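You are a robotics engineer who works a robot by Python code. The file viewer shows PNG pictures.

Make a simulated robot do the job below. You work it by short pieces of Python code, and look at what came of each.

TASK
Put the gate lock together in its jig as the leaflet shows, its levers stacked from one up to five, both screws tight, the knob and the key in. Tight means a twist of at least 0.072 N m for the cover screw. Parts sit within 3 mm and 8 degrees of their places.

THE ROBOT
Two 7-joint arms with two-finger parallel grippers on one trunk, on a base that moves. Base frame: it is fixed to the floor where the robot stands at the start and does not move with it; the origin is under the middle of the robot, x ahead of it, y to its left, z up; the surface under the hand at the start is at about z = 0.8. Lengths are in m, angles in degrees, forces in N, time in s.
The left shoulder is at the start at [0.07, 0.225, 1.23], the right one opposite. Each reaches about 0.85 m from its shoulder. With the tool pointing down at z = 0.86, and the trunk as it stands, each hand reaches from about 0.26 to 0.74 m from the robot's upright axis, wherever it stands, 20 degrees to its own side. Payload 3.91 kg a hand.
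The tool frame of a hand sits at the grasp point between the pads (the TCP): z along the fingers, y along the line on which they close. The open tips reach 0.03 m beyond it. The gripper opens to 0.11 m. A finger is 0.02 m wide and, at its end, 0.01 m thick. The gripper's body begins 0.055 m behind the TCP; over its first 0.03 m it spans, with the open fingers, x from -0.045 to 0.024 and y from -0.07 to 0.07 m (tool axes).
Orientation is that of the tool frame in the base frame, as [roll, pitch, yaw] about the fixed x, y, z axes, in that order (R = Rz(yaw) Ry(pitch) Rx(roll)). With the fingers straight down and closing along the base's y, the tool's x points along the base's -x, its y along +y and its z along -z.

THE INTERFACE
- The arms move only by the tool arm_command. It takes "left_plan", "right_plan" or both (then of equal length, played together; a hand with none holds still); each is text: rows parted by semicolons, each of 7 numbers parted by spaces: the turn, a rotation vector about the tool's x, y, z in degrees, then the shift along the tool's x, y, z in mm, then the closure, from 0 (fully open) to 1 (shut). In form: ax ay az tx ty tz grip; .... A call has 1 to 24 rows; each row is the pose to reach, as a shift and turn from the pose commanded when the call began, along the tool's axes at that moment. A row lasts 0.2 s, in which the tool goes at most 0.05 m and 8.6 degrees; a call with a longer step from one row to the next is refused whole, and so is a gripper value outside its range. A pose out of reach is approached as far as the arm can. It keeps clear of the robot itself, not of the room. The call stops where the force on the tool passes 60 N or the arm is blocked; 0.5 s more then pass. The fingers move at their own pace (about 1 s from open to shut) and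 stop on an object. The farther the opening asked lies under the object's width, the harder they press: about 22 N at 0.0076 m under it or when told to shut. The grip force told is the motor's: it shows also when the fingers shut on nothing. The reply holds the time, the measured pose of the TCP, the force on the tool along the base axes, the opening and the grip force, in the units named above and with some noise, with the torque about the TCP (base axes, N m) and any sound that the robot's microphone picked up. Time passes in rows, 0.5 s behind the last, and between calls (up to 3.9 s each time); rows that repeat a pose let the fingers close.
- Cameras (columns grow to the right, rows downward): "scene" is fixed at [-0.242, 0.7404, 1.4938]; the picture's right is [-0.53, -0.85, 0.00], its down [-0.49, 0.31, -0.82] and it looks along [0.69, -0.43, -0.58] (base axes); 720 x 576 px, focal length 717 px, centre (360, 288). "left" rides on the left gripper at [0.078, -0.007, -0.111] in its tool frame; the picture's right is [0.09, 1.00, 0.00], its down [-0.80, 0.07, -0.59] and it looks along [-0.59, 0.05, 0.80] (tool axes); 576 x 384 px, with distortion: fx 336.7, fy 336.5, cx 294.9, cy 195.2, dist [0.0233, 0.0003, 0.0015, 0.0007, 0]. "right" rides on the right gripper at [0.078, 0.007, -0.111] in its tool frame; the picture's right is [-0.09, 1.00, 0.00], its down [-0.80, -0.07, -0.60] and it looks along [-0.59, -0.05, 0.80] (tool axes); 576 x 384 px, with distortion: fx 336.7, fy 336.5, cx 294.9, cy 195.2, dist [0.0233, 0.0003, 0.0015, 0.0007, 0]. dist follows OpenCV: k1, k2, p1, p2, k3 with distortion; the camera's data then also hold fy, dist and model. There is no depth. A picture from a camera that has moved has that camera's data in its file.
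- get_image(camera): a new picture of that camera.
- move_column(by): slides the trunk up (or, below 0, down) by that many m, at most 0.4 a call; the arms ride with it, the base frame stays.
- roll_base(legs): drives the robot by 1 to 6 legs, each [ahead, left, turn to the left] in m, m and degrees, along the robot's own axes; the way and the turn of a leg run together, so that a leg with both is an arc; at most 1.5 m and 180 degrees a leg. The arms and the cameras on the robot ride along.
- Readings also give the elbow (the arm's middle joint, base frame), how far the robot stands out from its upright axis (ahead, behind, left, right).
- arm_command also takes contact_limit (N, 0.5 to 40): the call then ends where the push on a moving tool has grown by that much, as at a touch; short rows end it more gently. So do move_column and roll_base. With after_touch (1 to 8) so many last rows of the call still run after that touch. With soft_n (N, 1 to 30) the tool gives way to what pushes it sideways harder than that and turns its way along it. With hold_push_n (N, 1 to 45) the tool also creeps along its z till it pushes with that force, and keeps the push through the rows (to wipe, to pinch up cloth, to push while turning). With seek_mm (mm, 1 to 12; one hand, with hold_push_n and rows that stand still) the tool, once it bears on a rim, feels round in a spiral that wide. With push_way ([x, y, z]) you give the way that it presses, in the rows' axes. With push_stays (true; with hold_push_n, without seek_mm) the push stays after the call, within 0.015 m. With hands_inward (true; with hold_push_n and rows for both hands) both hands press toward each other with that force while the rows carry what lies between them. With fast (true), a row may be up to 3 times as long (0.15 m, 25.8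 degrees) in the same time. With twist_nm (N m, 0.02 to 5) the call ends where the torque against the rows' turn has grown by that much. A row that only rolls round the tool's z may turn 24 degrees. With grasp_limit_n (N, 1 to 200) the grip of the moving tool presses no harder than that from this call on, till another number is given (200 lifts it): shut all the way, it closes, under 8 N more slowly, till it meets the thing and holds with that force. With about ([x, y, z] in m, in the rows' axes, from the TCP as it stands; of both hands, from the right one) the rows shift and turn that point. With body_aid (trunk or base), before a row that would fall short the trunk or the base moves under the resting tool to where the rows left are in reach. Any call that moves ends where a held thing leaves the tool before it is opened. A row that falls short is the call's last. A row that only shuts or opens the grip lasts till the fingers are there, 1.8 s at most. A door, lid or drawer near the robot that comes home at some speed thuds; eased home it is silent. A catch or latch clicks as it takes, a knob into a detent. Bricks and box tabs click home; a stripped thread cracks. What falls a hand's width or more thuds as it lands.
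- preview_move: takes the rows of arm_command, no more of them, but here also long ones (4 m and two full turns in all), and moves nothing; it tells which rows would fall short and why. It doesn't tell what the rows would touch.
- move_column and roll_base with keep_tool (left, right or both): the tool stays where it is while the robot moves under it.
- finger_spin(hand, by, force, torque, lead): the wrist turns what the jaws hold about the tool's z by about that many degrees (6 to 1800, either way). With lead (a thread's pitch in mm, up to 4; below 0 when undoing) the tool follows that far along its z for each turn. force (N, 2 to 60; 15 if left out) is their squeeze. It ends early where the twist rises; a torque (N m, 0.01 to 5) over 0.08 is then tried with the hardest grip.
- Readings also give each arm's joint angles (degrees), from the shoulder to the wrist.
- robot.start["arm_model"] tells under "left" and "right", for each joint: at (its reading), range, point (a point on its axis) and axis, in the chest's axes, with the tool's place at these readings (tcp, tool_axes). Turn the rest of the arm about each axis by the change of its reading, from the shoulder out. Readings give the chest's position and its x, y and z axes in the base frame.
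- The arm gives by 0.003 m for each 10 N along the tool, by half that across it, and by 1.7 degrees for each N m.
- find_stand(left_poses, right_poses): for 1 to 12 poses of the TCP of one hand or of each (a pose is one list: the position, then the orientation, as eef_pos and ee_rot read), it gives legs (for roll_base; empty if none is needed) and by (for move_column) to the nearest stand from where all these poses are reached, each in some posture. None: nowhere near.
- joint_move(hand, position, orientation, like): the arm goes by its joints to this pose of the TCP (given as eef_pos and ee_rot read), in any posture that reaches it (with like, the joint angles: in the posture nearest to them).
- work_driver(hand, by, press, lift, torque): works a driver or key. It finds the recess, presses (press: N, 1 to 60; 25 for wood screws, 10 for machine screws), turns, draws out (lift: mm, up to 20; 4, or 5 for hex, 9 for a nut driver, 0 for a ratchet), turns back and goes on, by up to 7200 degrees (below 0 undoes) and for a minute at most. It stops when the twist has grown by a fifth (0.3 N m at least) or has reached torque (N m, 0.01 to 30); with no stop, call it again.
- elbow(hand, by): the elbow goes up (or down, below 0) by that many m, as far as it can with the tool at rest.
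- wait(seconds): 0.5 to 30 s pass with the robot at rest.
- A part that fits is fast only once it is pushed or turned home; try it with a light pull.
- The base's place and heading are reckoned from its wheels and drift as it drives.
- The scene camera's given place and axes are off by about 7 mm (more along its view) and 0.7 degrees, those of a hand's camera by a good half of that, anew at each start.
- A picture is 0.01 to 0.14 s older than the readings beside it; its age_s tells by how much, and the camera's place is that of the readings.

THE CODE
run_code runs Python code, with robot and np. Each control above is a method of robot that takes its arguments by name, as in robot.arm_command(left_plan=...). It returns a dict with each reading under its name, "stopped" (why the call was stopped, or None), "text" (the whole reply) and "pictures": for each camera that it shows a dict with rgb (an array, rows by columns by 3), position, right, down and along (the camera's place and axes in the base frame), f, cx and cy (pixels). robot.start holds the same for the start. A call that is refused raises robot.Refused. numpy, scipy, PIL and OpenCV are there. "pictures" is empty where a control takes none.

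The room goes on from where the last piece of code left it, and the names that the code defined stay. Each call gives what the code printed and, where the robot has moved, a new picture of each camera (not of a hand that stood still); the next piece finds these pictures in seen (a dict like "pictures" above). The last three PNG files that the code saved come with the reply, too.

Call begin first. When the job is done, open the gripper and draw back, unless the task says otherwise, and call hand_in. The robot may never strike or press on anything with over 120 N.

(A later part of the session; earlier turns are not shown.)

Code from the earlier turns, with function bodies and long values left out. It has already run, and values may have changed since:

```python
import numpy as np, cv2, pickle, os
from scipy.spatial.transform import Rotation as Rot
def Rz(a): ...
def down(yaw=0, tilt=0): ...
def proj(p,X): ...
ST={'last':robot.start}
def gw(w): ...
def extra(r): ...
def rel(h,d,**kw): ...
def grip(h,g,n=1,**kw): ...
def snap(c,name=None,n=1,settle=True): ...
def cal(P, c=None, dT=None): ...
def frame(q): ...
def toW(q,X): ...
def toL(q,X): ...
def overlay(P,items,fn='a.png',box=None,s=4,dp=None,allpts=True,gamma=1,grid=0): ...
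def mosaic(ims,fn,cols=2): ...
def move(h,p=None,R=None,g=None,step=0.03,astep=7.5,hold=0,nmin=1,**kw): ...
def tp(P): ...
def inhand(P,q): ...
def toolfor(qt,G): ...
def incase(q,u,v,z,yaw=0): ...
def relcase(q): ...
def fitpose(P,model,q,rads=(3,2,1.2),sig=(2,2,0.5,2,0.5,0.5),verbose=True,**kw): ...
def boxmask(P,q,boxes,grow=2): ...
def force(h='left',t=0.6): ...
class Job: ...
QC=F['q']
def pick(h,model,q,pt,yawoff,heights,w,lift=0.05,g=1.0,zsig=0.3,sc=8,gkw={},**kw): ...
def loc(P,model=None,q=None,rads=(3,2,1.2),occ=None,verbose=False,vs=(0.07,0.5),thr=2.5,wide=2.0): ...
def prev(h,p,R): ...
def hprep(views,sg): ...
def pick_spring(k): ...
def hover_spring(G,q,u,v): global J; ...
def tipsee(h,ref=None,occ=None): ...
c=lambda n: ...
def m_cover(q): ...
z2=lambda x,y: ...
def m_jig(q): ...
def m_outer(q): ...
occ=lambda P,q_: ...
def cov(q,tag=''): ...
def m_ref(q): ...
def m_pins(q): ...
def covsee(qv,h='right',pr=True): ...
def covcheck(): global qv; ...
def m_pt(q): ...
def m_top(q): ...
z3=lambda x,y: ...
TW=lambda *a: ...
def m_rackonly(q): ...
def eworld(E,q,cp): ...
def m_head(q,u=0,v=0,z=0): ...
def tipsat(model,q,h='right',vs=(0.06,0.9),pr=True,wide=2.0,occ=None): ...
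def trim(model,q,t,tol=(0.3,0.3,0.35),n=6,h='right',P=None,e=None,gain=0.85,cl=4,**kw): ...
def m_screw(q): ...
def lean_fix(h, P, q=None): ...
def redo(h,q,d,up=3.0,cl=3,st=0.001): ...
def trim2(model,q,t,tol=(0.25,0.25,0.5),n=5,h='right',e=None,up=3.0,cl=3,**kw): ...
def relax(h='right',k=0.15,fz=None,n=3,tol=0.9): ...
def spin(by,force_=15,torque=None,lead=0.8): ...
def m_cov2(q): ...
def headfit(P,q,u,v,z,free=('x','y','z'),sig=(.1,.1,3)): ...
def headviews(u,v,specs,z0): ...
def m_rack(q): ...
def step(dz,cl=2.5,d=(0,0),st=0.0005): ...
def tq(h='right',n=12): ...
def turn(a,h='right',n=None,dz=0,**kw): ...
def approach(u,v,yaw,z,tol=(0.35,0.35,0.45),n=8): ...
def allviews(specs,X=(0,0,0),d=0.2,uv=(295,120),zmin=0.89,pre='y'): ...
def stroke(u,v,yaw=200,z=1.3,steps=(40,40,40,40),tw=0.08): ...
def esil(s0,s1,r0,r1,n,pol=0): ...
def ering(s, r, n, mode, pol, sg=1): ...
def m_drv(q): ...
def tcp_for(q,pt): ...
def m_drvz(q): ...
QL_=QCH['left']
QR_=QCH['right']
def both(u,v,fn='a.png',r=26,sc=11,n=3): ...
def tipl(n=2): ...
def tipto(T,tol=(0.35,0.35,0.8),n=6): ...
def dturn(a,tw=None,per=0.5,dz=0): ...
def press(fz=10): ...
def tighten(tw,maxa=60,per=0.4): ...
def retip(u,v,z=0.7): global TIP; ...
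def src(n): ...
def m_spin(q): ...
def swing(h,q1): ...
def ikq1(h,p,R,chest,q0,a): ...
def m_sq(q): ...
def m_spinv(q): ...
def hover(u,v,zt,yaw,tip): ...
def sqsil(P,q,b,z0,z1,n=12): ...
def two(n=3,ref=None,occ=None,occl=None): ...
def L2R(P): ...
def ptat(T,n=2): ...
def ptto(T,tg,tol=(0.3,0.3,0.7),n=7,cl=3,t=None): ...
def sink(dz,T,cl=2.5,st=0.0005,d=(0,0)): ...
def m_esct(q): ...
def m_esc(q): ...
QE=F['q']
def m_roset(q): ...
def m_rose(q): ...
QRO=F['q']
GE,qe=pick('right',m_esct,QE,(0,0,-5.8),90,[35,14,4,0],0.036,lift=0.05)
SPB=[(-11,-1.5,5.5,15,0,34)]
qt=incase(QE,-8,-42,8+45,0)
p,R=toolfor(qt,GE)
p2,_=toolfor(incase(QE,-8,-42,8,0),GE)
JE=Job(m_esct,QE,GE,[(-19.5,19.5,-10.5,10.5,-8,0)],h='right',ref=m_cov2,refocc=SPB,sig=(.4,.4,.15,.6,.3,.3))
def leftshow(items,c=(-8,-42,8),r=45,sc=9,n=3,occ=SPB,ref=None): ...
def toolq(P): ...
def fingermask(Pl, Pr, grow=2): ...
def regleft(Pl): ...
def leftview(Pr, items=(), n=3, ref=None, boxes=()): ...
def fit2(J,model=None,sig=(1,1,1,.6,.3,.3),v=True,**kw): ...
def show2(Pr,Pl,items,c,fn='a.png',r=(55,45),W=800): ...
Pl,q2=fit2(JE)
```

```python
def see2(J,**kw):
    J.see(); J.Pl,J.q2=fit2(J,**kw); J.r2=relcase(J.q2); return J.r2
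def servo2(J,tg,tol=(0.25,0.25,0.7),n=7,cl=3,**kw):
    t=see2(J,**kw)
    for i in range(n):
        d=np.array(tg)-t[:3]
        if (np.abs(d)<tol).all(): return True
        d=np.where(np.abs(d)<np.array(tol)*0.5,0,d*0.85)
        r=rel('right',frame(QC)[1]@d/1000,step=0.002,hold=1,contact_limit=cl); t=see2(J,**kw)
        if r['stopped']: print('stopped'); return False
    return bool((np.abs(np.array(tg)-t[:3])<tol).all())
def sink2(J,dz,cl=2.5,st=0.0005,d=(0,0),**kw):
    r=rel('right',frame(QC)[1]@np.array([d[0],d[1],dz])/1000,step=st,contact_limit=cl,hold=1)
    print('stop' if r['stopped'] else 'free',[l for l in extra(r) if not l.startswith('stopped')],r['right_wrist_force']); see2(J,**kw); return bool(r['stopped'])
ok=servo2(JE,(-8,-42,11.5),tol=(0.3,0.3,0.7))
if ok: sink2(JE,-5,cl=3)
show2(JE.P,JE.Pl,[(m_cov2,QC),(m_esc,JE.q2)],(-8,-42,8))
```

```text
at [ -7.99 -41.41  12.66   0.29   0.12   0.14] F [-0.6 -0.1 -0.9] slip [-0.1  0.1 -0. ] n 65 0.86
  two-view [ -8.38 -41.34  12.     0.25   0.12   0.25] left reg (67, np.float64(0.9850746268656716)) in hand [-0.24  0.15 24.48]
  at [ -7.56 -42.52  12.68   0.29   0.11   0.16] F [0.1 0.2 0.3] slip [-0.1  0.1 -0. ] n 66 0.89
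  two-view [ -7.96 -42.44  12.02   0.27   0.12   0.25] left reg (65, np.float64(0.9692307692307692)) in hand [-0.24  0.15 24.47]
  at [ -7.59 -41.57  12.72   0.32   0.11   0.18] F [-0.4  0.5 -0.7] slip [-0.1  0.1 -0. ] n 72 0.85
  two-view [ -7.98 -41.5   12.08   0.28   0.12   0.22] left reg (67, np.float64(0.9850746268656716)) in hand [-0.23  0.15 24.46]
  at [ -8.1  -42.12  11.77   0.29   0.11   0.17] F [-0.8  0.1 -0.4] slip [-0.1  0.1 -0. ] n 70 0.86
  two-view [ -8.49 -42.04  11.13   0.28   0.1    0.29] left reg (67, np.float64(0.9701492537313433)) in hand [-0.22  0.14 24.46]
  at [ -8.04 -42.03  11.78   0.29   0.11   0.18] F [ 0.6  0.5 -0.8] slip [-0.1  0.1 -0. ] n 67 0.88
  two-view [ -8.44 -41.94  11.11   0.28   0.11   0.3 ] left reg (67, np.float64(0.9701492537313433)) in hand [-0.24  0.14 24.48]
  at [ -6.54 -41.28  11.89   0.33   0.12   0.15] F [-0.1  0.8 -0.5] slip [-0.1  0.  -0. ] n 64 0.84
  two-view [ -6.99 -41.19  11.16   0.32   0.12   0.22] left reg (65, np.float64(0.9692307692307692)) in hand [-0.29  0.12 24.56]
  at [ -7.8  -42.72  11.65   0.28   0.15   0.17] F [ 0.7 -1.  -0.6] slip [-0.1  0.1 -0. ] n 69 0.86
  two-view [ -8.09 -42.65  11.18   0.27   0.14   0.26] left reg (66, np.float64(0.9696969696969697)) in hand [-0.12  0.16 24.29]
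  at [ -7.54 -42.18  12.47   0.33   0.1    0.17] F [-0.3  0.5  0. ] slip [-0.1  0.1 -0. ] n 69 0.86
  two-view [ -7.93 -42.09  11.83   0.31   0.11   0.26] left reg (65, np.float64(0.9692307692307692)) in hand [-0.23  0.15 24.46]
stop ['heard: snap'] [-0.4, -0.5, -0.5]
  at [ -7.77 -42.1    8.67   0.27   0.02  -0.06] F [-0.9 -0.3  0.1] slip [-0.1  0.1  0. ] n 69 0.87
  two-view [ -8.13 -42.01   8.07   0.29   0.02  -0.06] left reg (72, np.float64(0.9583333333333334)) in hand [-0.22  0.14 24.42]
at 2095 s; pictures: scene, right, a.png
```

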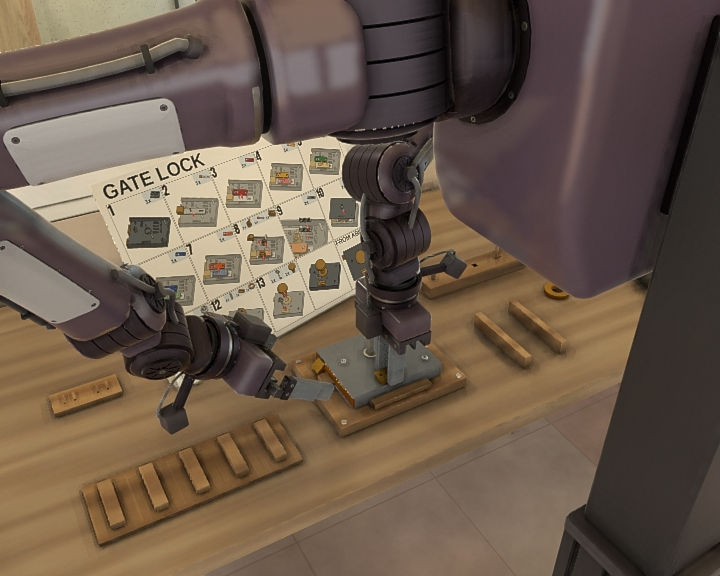

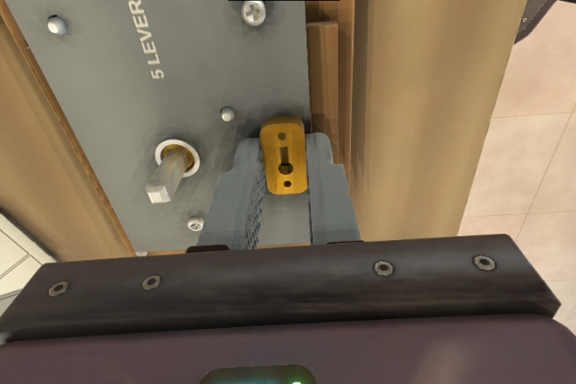

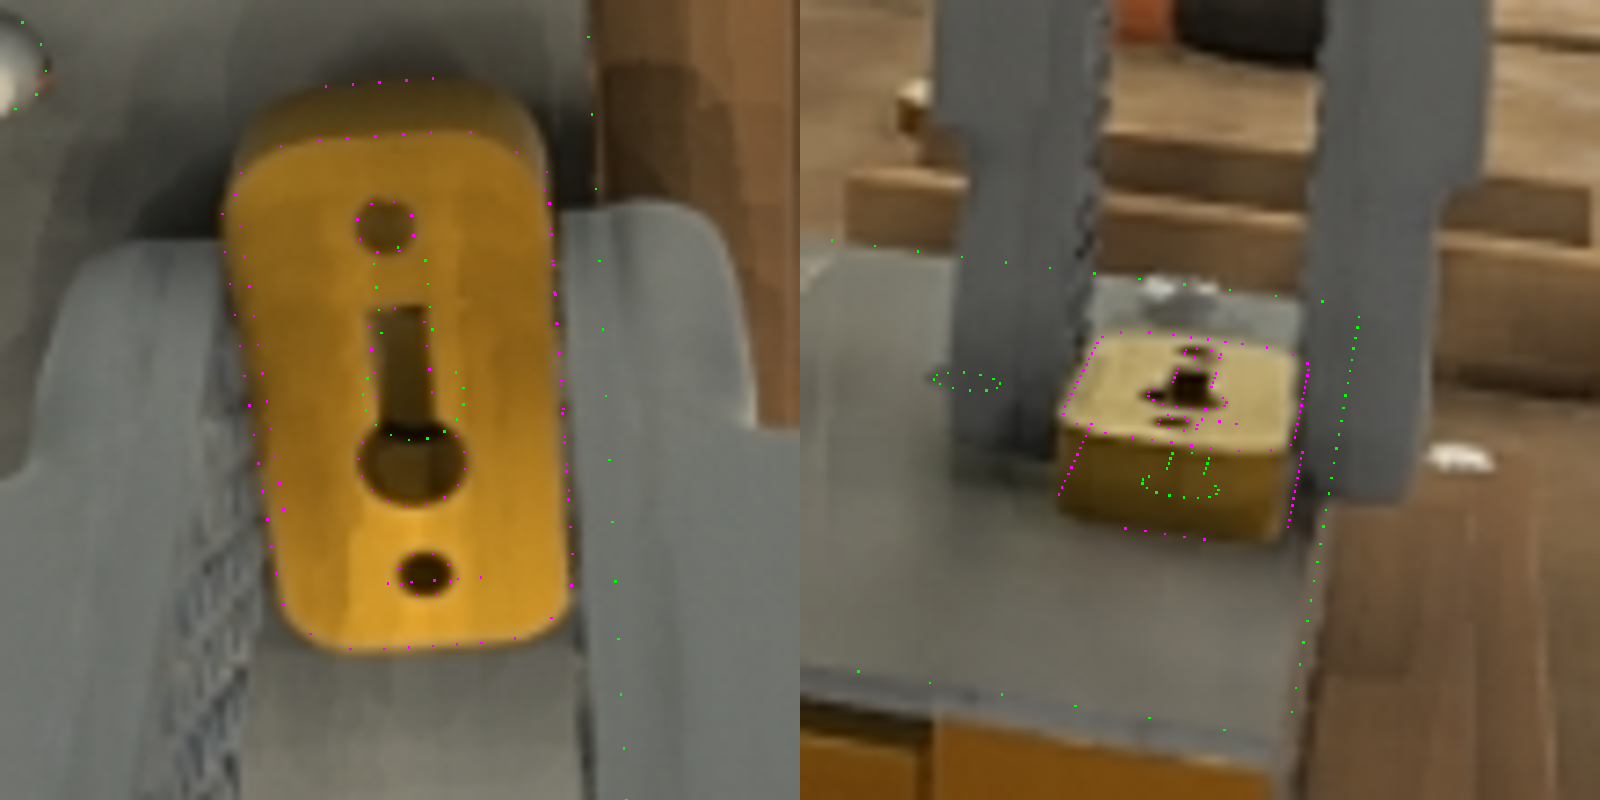

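```python
r=rel('right',[0,0,-0.003],step=0.0005,contact_limit=7,hold=1); print(extra(r)); see2(JE)
grip('right',gw(0.03)); rel('right',[0,0,0.012],step=0.004); rel('right',[0,0,0.05],step=0.015)
P=snap('right','tr',3); ESB=[(-27.5,11.5,-52.5,-31.5,0,8)]
loc(P,model=m_cov2,q=QC,occ=lambda P,q:boxmask(P,QC,SPB+ESB,1),vs=(0.07,0.6),verbose=True)
qe=fitpose(P,m_esct,{k:float(v) for k,v in incase(QE,-8,-42,8,0).items()},sig=(1,1,.1,1,.1,.1)); print(relcase(qe))
overlay(P,[(m_cov2,QC),(m_esc,qe)],'a.png',(150,0,400,200),5)
move('right',[0.38,0.25,0.96],down(120)); move('right',[0.40,0.02,0.95],down(180),g=gw(0.06)); print(ST['last']['right_joint angles'])
```

```text
["stopped in row 7 (right hand): the force on the tool changed by as much as was asked; the commanded pose now lies on the row's line, as far along as the tool got"]
  at [ -7.77 -42.1    8.67   0.27   0.02  -0.06] F [-0.3 -0.7 -0.1] slip [-0.1  0.1  0. ] n 69 0.87
  two-view [ -8.12 -42.01   8.09   0.29   0.02  -0.04] left reg (64, np.float64(0.921875)) in hand [-0.21  0.15 24.41]
loc n 79 med 0.08 inl 0.90 [ 0.01  0.01  0.01 -0.08  0.36 -0.08]
n 83 med 0.1 inl 0.99 x=361.32(0.07) y=324.63(0.10) z=845.31(0.10) yaw=-2.14(0.39) rx=0.00(0.10) ry=0.00(0.10) 
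[ -8.11 -42.03   8.     0.34   0.     0.  ]
[93.8, 62.2, -126.7, 127.8, -61.4, -18.2, -29.9]
at 2104 s; pictures: scene, right, a.png
```

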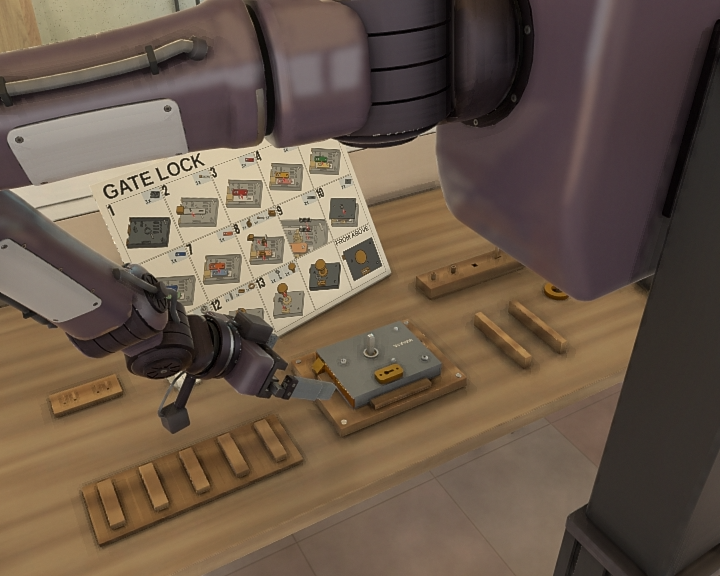

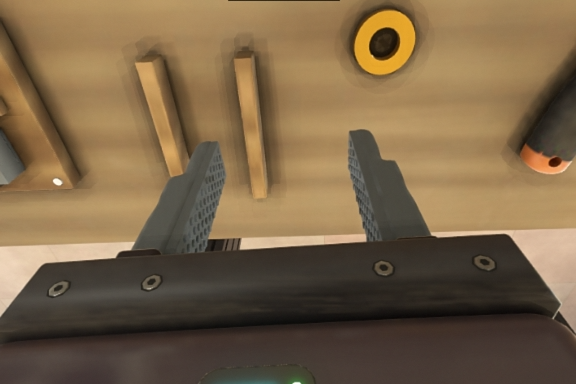

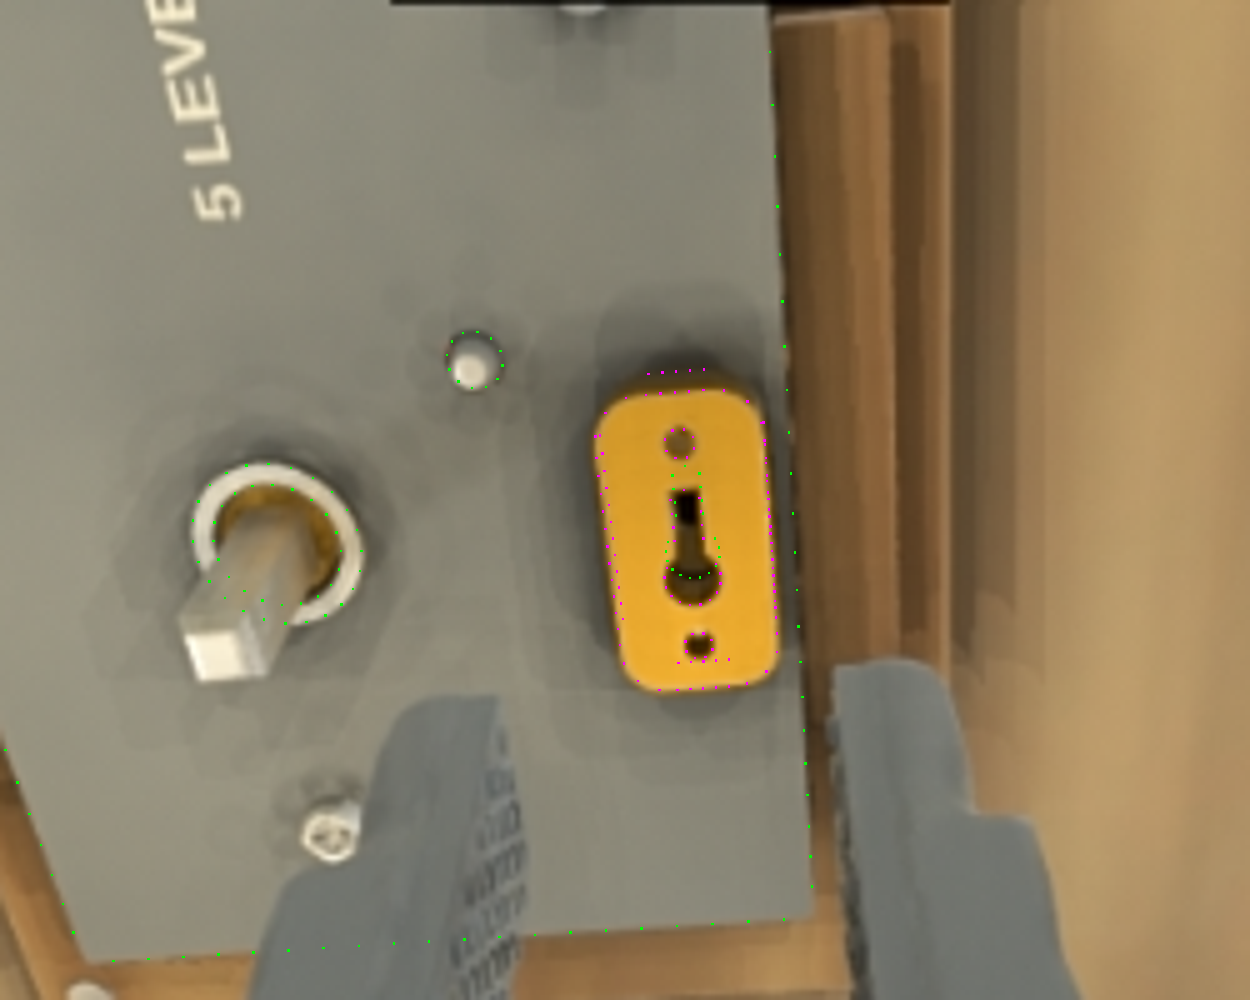

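```python
move('right',[0.42,-0.045,0.92],down(88),g=gw(0.058))
QRO['yaw']=QC['yaw']
GO,qo=pick('right',m_roset,QRO,(0,0,-5.8),90,[35,14,4,0],0.058,lift=0.05)
print(ST['last']['right_joint angles'],qo)
```

```text
tips [-0.51  1.69 33.46] yaw -0.03 obj 419.4 -53.1 807.5 -2.5 [-0.4 -0.2 -0.2]
  tips [-1.51 -0.63 14.56] yaw -0.01 obj 420.0 -51.7 807.6 -2.5 [ 0.2 -0.3  1. ]
  tips [ 0.22  0.34 13.31] yaw -0.06 obj 420.0 -51.5 807.4 -2.5 [ 0.1 -0.1 -0.4]
  tips [0.55 0.18 5.63] yaw 0.01 obj 419.7 -51.6 807.8 -2.5 [-0.2  0.7  0. ]
  tips [-0.68  1.15 -0.63] yaw -0.10 obj 419.5 -51.9 807.5 -2.5 [-0.1  0.  -0.7]
  tips [ 0.13 -0.63  0.9 ] yaw 0.41 obj 419.7 -51.9 807.7 -2.5 [-0.3 -0.1 -0.4]
  tips [0.02 0.24 0.05] yaw -0.11 obj 421.0 -51.1 807.7 -2.5 [-0.1  0.5 -0.5]
 right pos [0.42, -0.0503, 0.8313] rot [179.9, -0.1, -92.6] F [0.2, 0.2, -1.3] T [-0.01, 0.01, 0.0] w 0.038 gf 21.9 stop None {}
n 37 med 0.12 inl 0.97 x=418.93(0.11) y=-50.56(0.14) z=855.59(0.19) yaw=-2.49(1.00) rx=-0.24(0.58) ry=0.51(0.42) 
[-0.0921  0.3044 24.2487] [-0.7616  0.157  24.1477] [-0.8108  0.1975 24.1291] [ 0.0517  0.4774 -0.0358]
 right pos [0.4184, -0.0508, 0.8793] rot [179.9, -0.1, -92.6] F [-0.3, 0.4, -1.3] T [-0.03, -0.02, 0.01] w 0.038 gf 22.4 stop None {}
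[80.3, 68.6, -123.0, 112.9, -51.5, -18.6, 41.4] {'x': 420.9515971694459, 'y': -51.05145913907521, 'z': 807.7233509813885, 'yaw': -2.51849941863222, 'rx': 0.013311412253717951, 'ry': 0.0496929605238502, 'ro': 20.957723767937058, 'ri': 10.751199960281527, 't': 7.9}
at 2121 s; pictures: scene, right, b.png
```

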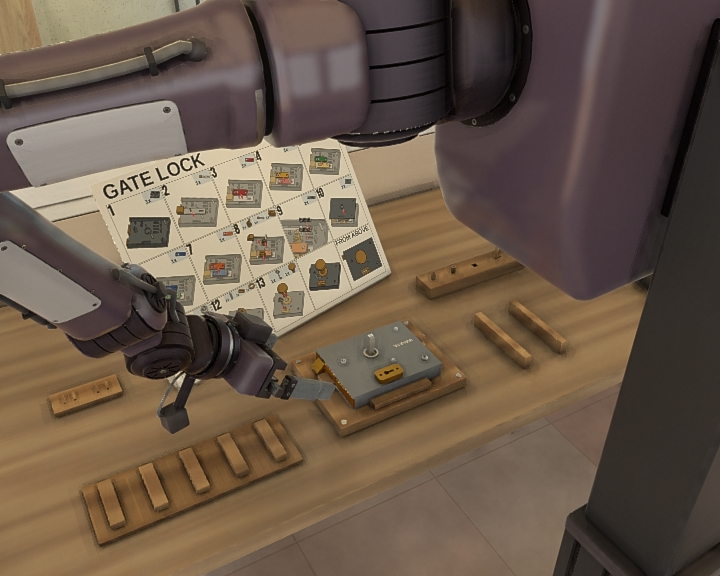

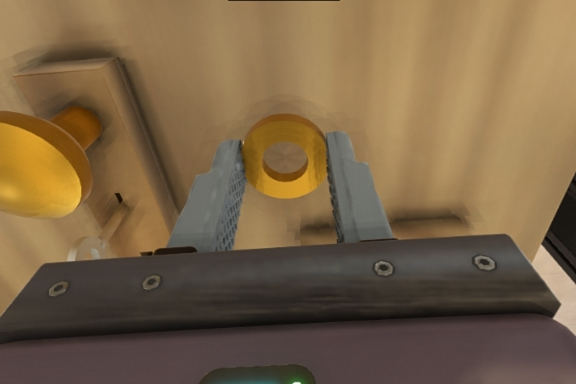

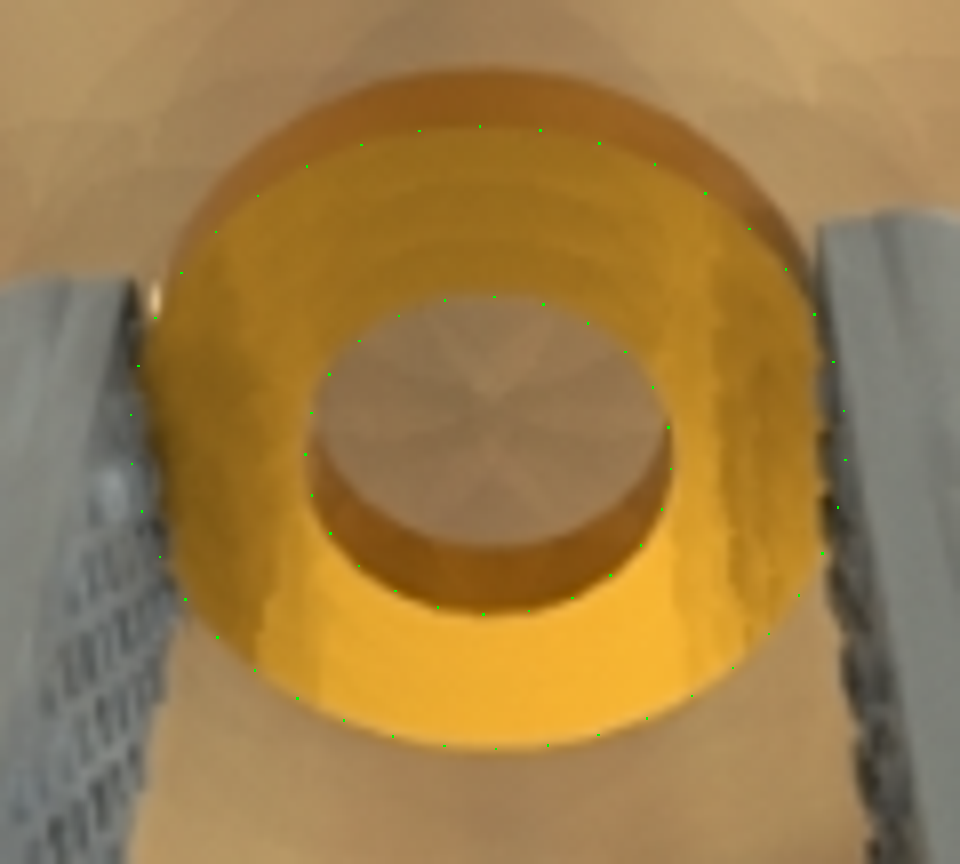

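```python
def placed(E,u,v,z,yaw=0):
    E=E.copy(); M=Rz(yaw); c=E[:,9]==2
    E[:,:3]=E[:,:3]@M.T+[u,v,z]; E[:,3:6]=E[:,3:6]@M.T; E[~c,6:9]=E[~c,6:9]@M.T; return E
def m_cov3(q):
    E=m_cov2(q); E=E[~((np.abs(E[:,1]+42)<5)&(np.abs(E[:,0]+8)<12))]
    return np.vstack([E,placed(m_esct(QE),-8.1,-42.02,8.0,0.3)])
rel('right',[0,0,0.05])
p,R=toolfor(incase(QRO,-6,10,8+50,0),GO); print(p,prev('right',[0.41,0.12,0.96],R))
move('right',[0.41,0.12,0.96],R); print(prev('right',p,R)); move('right',p+[0,0,0.015],R); move('right',p,R,step=0.01)
JO=Job(m_roset,QRO,GO,[(-21.5,21.5,-21.5,21.5,-8,0)],h='right',ref=m_cov3,refocc=SPB,sig=(.4,.4,.15,.1,.4,.4))
see2(JO); show2(JO.P,JO.Pl,[(m_cov3,QC),(m_rose,JO.q2)],(-6,10,35),r=(70,55))
```

```text
[0.4133 0.3197 0.9194] every row is in reach
every row is in reach
  at [-6.65  9.28 56.84 -0.12 -0.01 -0.03] F [-0.3 -0.1 -0.5] slip [ 0. -0. -0.] n 137 0.91
  two-view [-6.59  9.28 56.96 -0.12  0.04 -0.14] left reg (174, np.float64(0.9597701149425287)) in hand [-0.74  0.15 24.  ]
at 2128 s; pictures: scene, right, a.png
```

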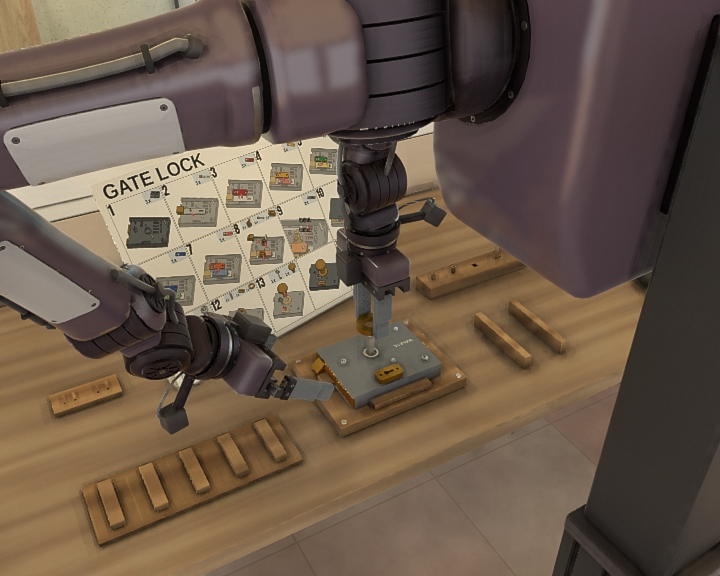

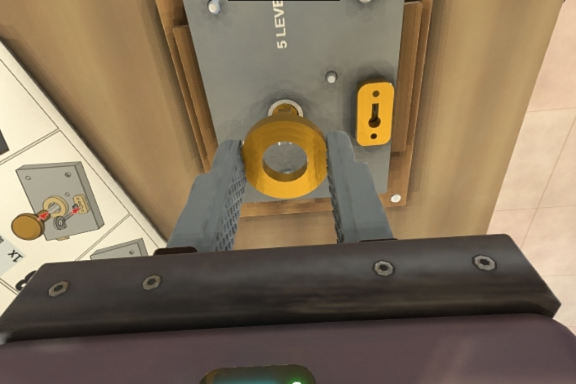

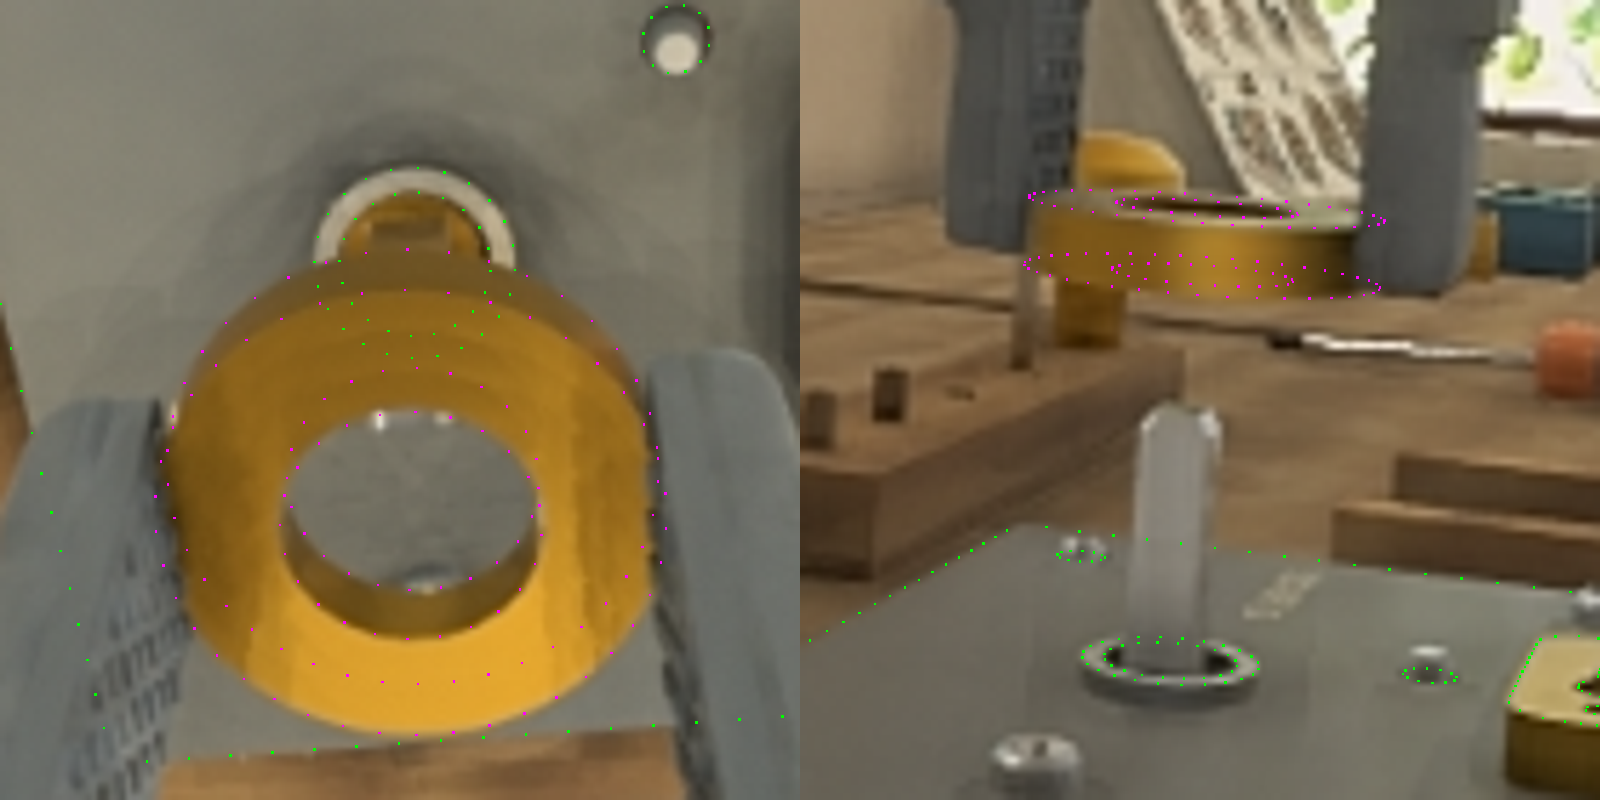

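```python
t=JO.r2
r=rel('right',frame(QC)[1]@np.array([-6-t[0],10-t[1],15-t[2]])/1000,step=0.004,contact_limit=3,hold=1); print(r['stopped'])
JO.kw['refit']=False
ok=servo2(JO,(-6,10,12.3),tol=(0.25,0.25,0.7),n=8)
show2(JO.P,JO.Pl,[(m_cov3,QC),(m_rose,JO.q2)],(-6,10,12),r=(70,50)); print(ok)
```

```text
None
  at [-5.47  9.11 15.66 -0.07 -0.01 -0.14] F [ 0.2  0.7 -0.2] slip [0. 0. 0.] n 124 0.93
  two-view [-5.35  9.12 15.77 -0.07 -0.01 -0.13] left reg (118, np.float64(0.9745762711864406)) in hand [-0.69  0.19 24.01]
  at [-5.77  9.66 11.99 -0.11 -0.02 -0.11] F [ 0.6 -0.8 -0.4] slip [-0.  0.  0.] n 126 0.91
  two-view [-5.62  9.67 12.16 -0.11 -0.03 -0.13] left reg (116, np.float64(0.9741379310344828)) in hand [-0.65  0.19 23.96]
  at [-5.82  9.62 11.99 -0.1  -0.01 -0.11] F [ 0.2 -0.6 -0.5] slip [0. 0. 0.] n 126 0.92
  two-view [-5.66  9.64 12.17 -0.1  -0.02 -0.13] left reg (116, np.float64(0.9655172413793104)) in hand [-0.65  0.18 23.95]
  at [-6.79 10.37 11.89 -0.08 -0.   -0.11] F [ 0.7  0.8 -0.5] slip [-0.  0.  0.] n 130 0.92
  two-view [-6.62 10.39 12.11 -0.08 -0.   -0.17] left reg (116, np.float64(0.9568965517241379)) in hand [-0.64  0.19 23.91]
  at [-6.32  9.37 11.84 -0.08  0.01 -0.16] F [-0.3 -0.1 -0.2] slip [-0. -0.  0.] n 126 0.91
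  two-view [-6.19  9.36 11.96 -0.08  0.02 -0.16] left reg (116, np.float64(0.9741379310344828)) in hand [-0.68  0.2  24.01]
  at [-6.36  9.73 11.74 -0.07  0.01 -0.16] F [-0.1  0.9 -0.6] slip [-0. -0.  0.] n 126 0.93
  two-view [-6.23  9.75 11.88 -0.07  0.02 -0.17] left reg (120, np.float64(0.95)) in hand [-0.68  0.18 24.  ]
  at [-4.93 10.48 12.62 -0.1  -0.   -0.12] F [ 0.3 -0.4 -1.4] slip [-0.  0.  0.] n 128 0.92
  two-view [-4.78 10.52 12.79 -0.1  -0.02 -0.12] left reg (119, np.float64(0.9663865546218487)) in hand [-0.66  0.16 23.96]
  at [-6.45 10.34 12.46 -0.07 -0.04 -0.16] F [-0.2  0.2 -1.4] slip [ 0. -0.  0.] n 129 0.94
  two-view [-6.31 10.35 12.65 -0.07 -0.03 -0.19] left reg (115, np.float64(0.9565217391304348)) in hand [-0.67  0.19 23.95]
  at [-6.39 10.41 12.48 -0.07 -0.03 -0.16] F [ 0.1  0.4 -0.6] slip [-0. -0.  0.] n 130 0.93
  two-view [-6.23 10.41 12.67 -0.07 -0.03 -0.17] left reg (116, np.float64(0.9568965517241379)) in hand [-0.65  0.2  23.94]
False
at 2140 s; pictures: scene, right, a.png
```

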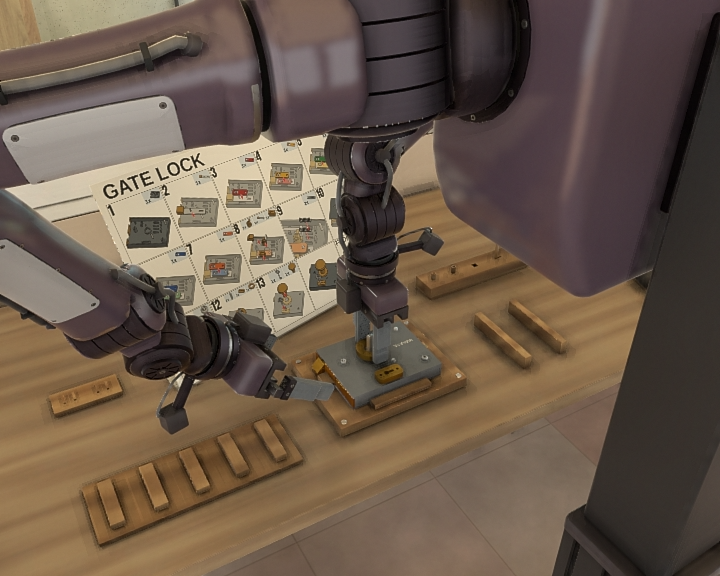

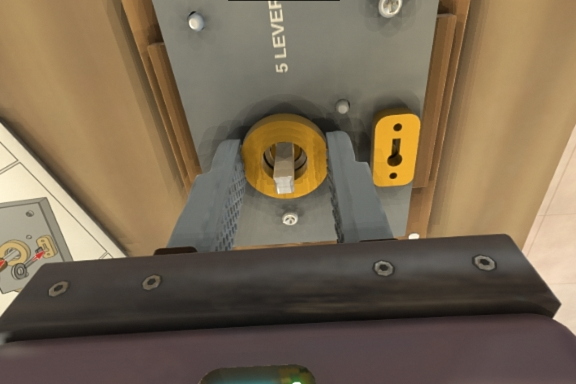

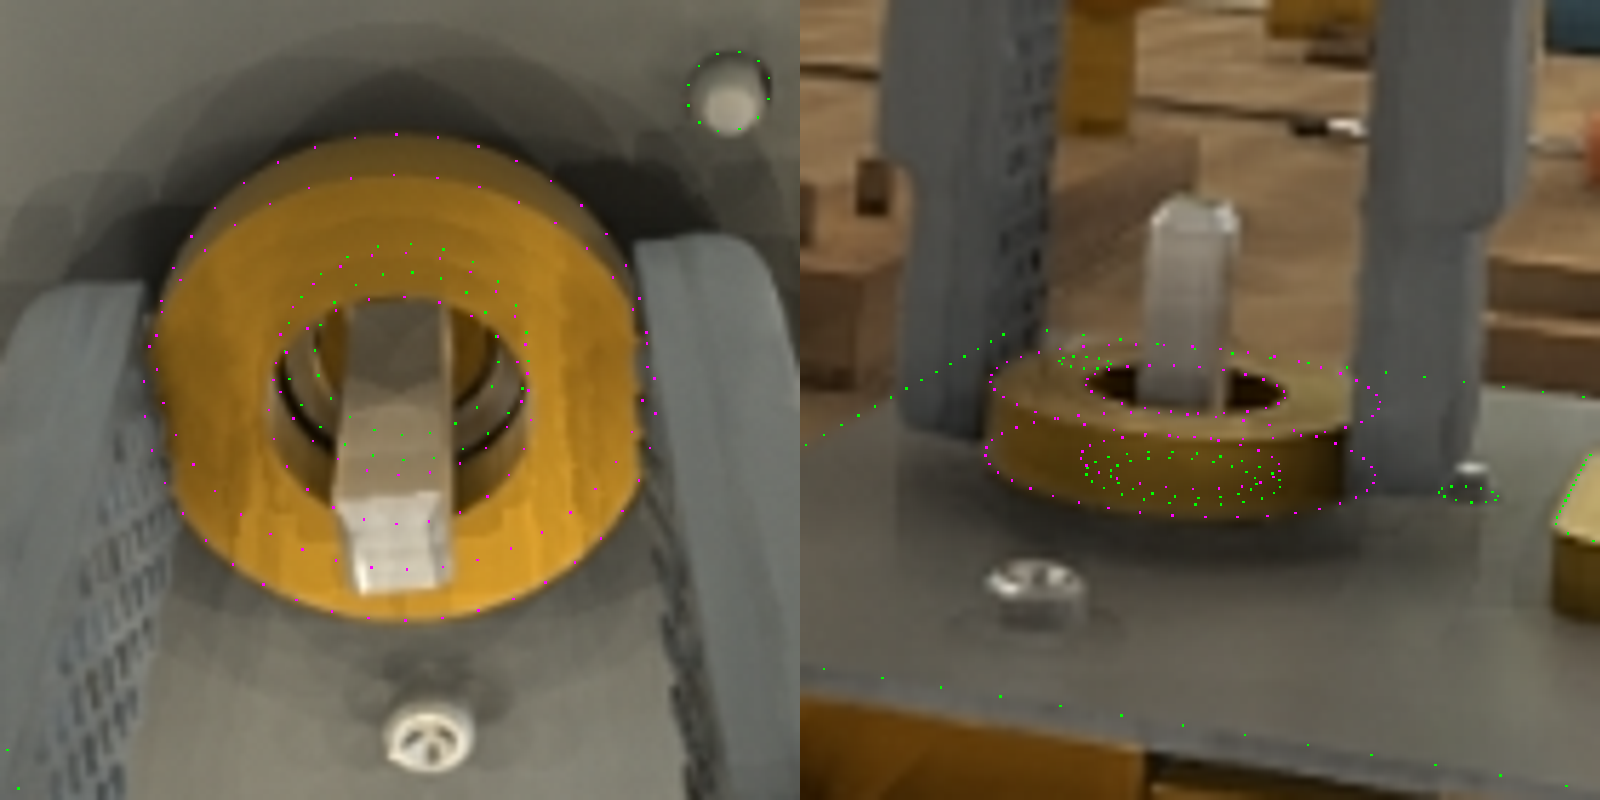

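```python
t=JO.r2
st=sink2(JO,-6,cl=3,d=(-6-t[0],10-t[1]))
show2(JO.P,JO.Pl,[(m_cov3,QC),(m_rose,JO.q2)],(-6,10,12),r=(70,50))
```

```text
stop [] [0.3, 0.1, -1.7]
  at [-6.61 10.26 10.44 -0.08 -0.02 -0.1 ] F [-0.9 -0.7  0. ] slip [-0. -0.  0.] n 127 0.94
  two-view [-6.43 10.3  10.66 -0.08 -0.07 -0.14] left reg (120, np.float64(0.9333333333333333)) in hand [-0.63  0.15 23.92]
at 2142 s; pictures: scene, a.png
```

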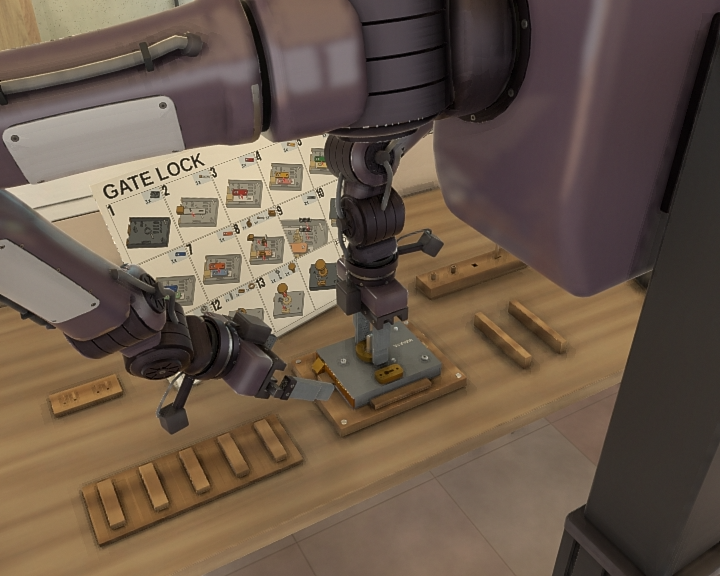

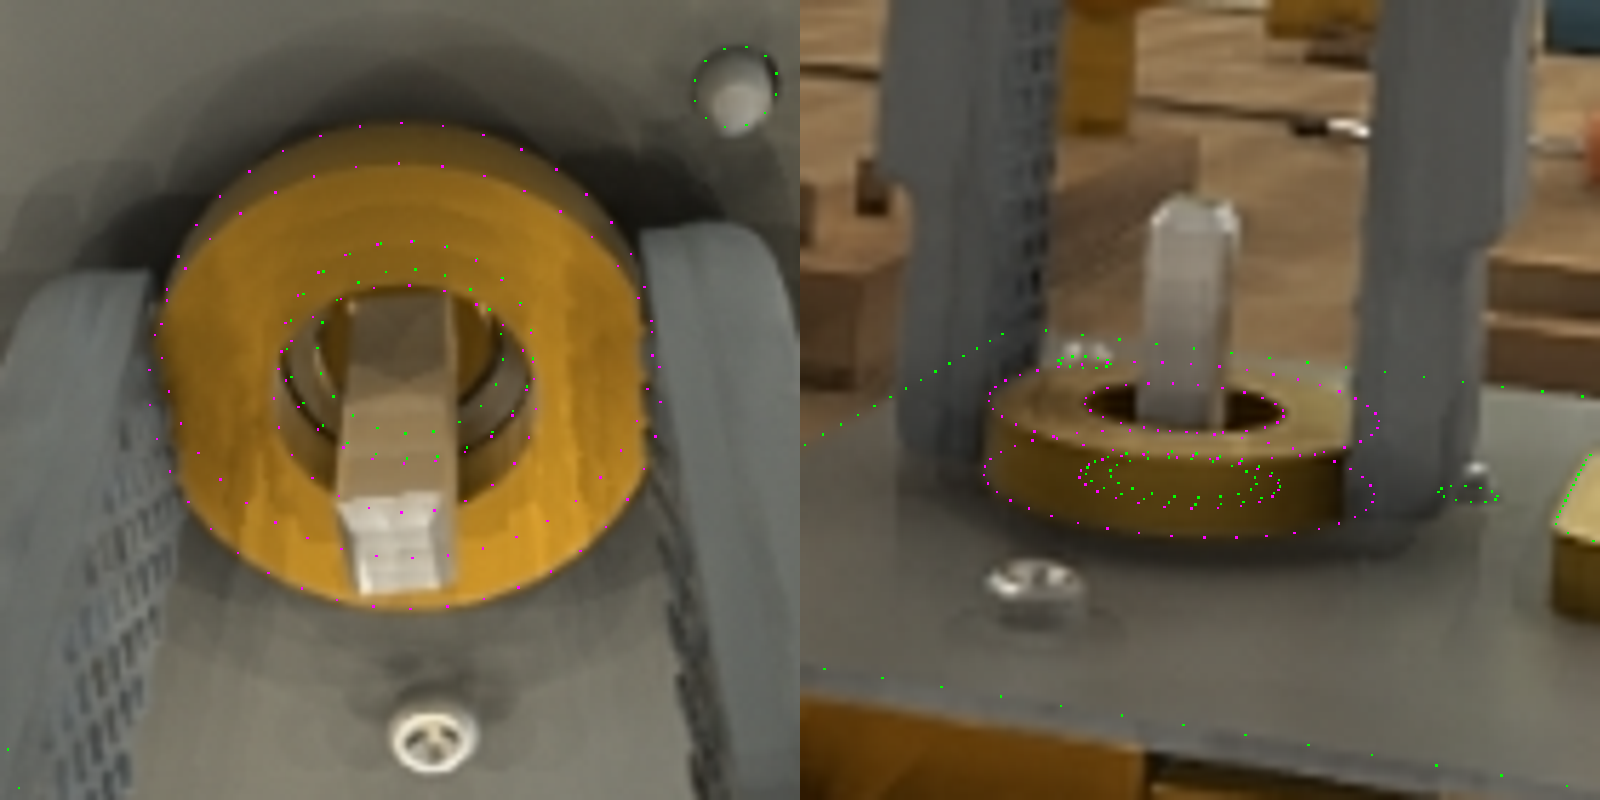

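```python
for k in range(5):
    t=JO.r2; e=np.array([-6-t[0],10-t[1]])
    if t[2]<9.9: break
    f=force('right',0.5); dz=-0.9 if f[2]<1.5 else -0.6
    d=e+0.25*e/np.linalg.norm(e)
    r=rel('right',frame(QC)[1]@np.array([d[0],d[1],dz])/1000,step=0.0003,hold=2); print(extra(r),r['right_wrist_force']); see2(JO)
show2(JO.P,JO.Pl,[(m_cov3,QC),(m_rose,JO.q2)],(-6,10,12),r=(70,50))
```

```text
[] [0.6, 1.5, -0.7]
  at [-5.99  9.72 10.35 -0.06  0.01 -0.13] F [ 0.2  1.5 -0.6] slip [-0.  0.  0.] n 126 0.93
  two-view [-5.76  9.76 10.63 -0.06 -0.01 -0.19] left reg (120, np.float64(0.9833333333333333)) in hand [-0.58  0.16 23.85]
[] [0.0, 0.0, -1.1]
  at [-6.18  9.89  9.3  -0.09 -0.01 -0.15] F [-0.8  0.6 -0.3] slip [-0.  0.  0.] n 128 0.91
  two-view [-6.05  9.91  9.41 -0.09  0.01 -0.16] left reg (117, np.float64(0.9572649572649573)) in hand [-0.68  0.18 24.01]
at 2147 s; pictures: scene, a.png
```

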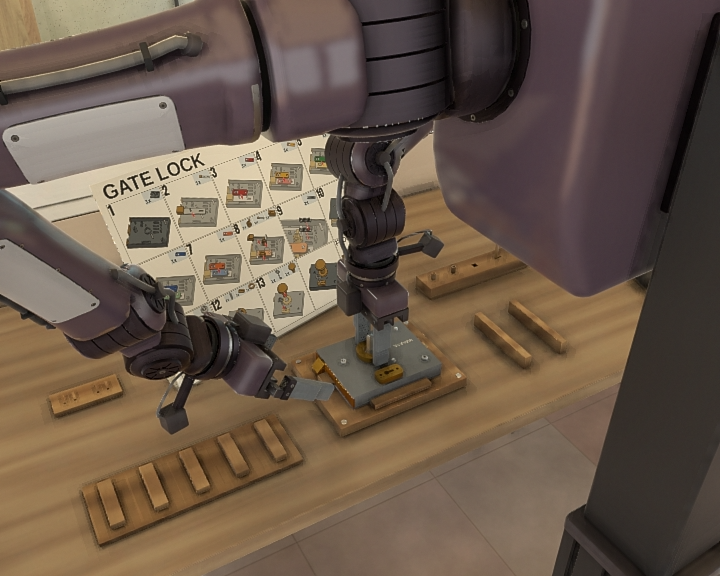

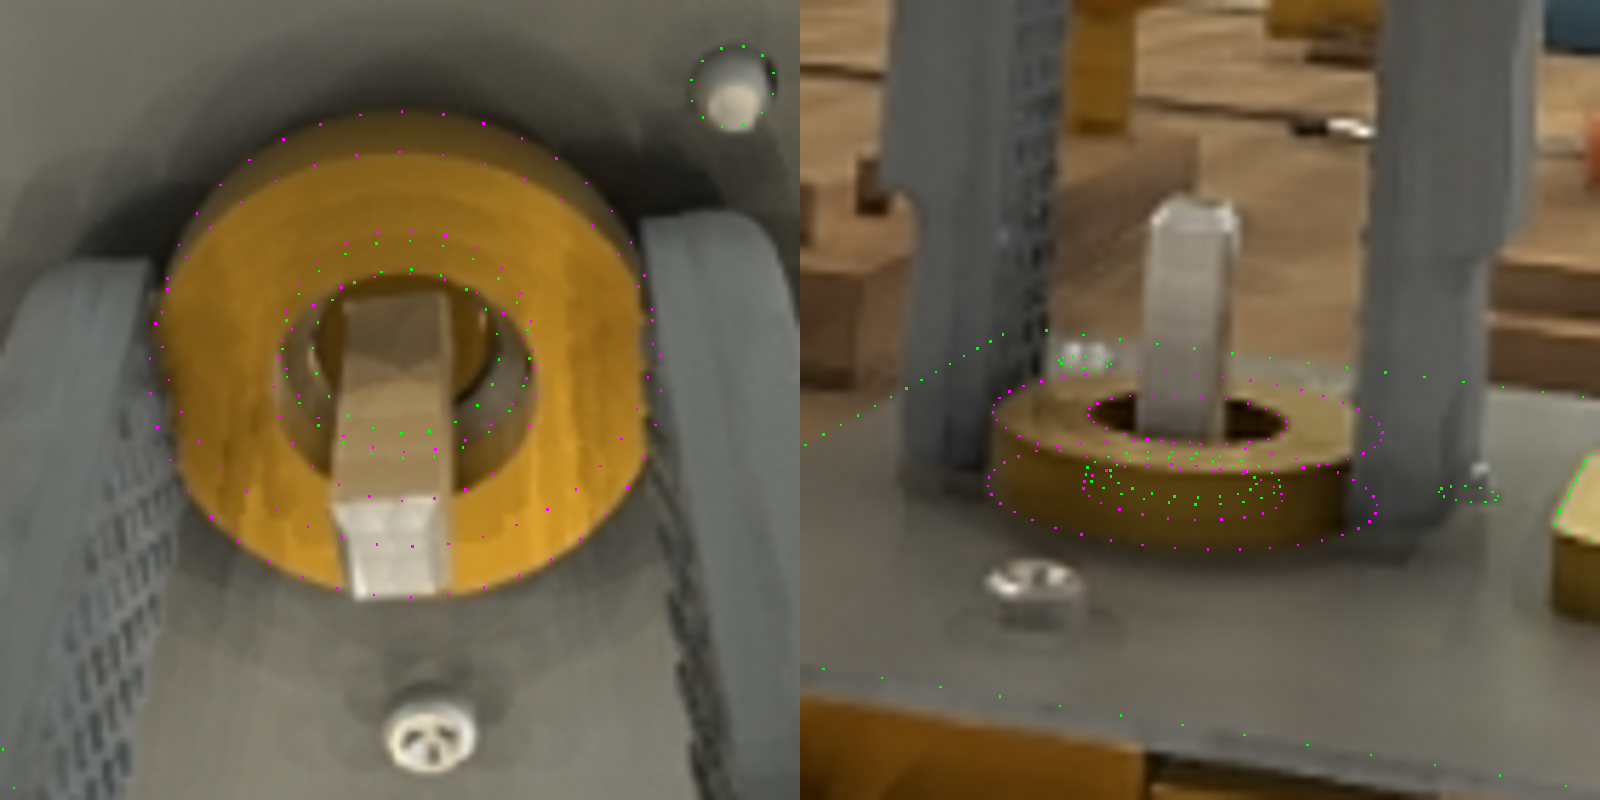

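```python
st=sink2(JO,-4,cl=7)
show2(JO.P,JO.Pl,[(m_cov3,QC),(m_rose,JO.q2)],(-6,10,12),r=(70,50))
```

```text
stop ['heard: snap'] [-0.4, -0.4, 0.0]
  at [-6.33 10.04  7.73 -0.12 -0.01  0.02] F [-1.7 -1.  -0.5] slip [-0.  0. -0.] n 128 0.94
  two-view [-6.16  9.99  7.95 -0.12 -0.    0.11] left reg (118, np.float64(0.9491525423728814)) in hand [-0.64  0.24 23.91]
at 2150 s; pictures: scene, a.png
```

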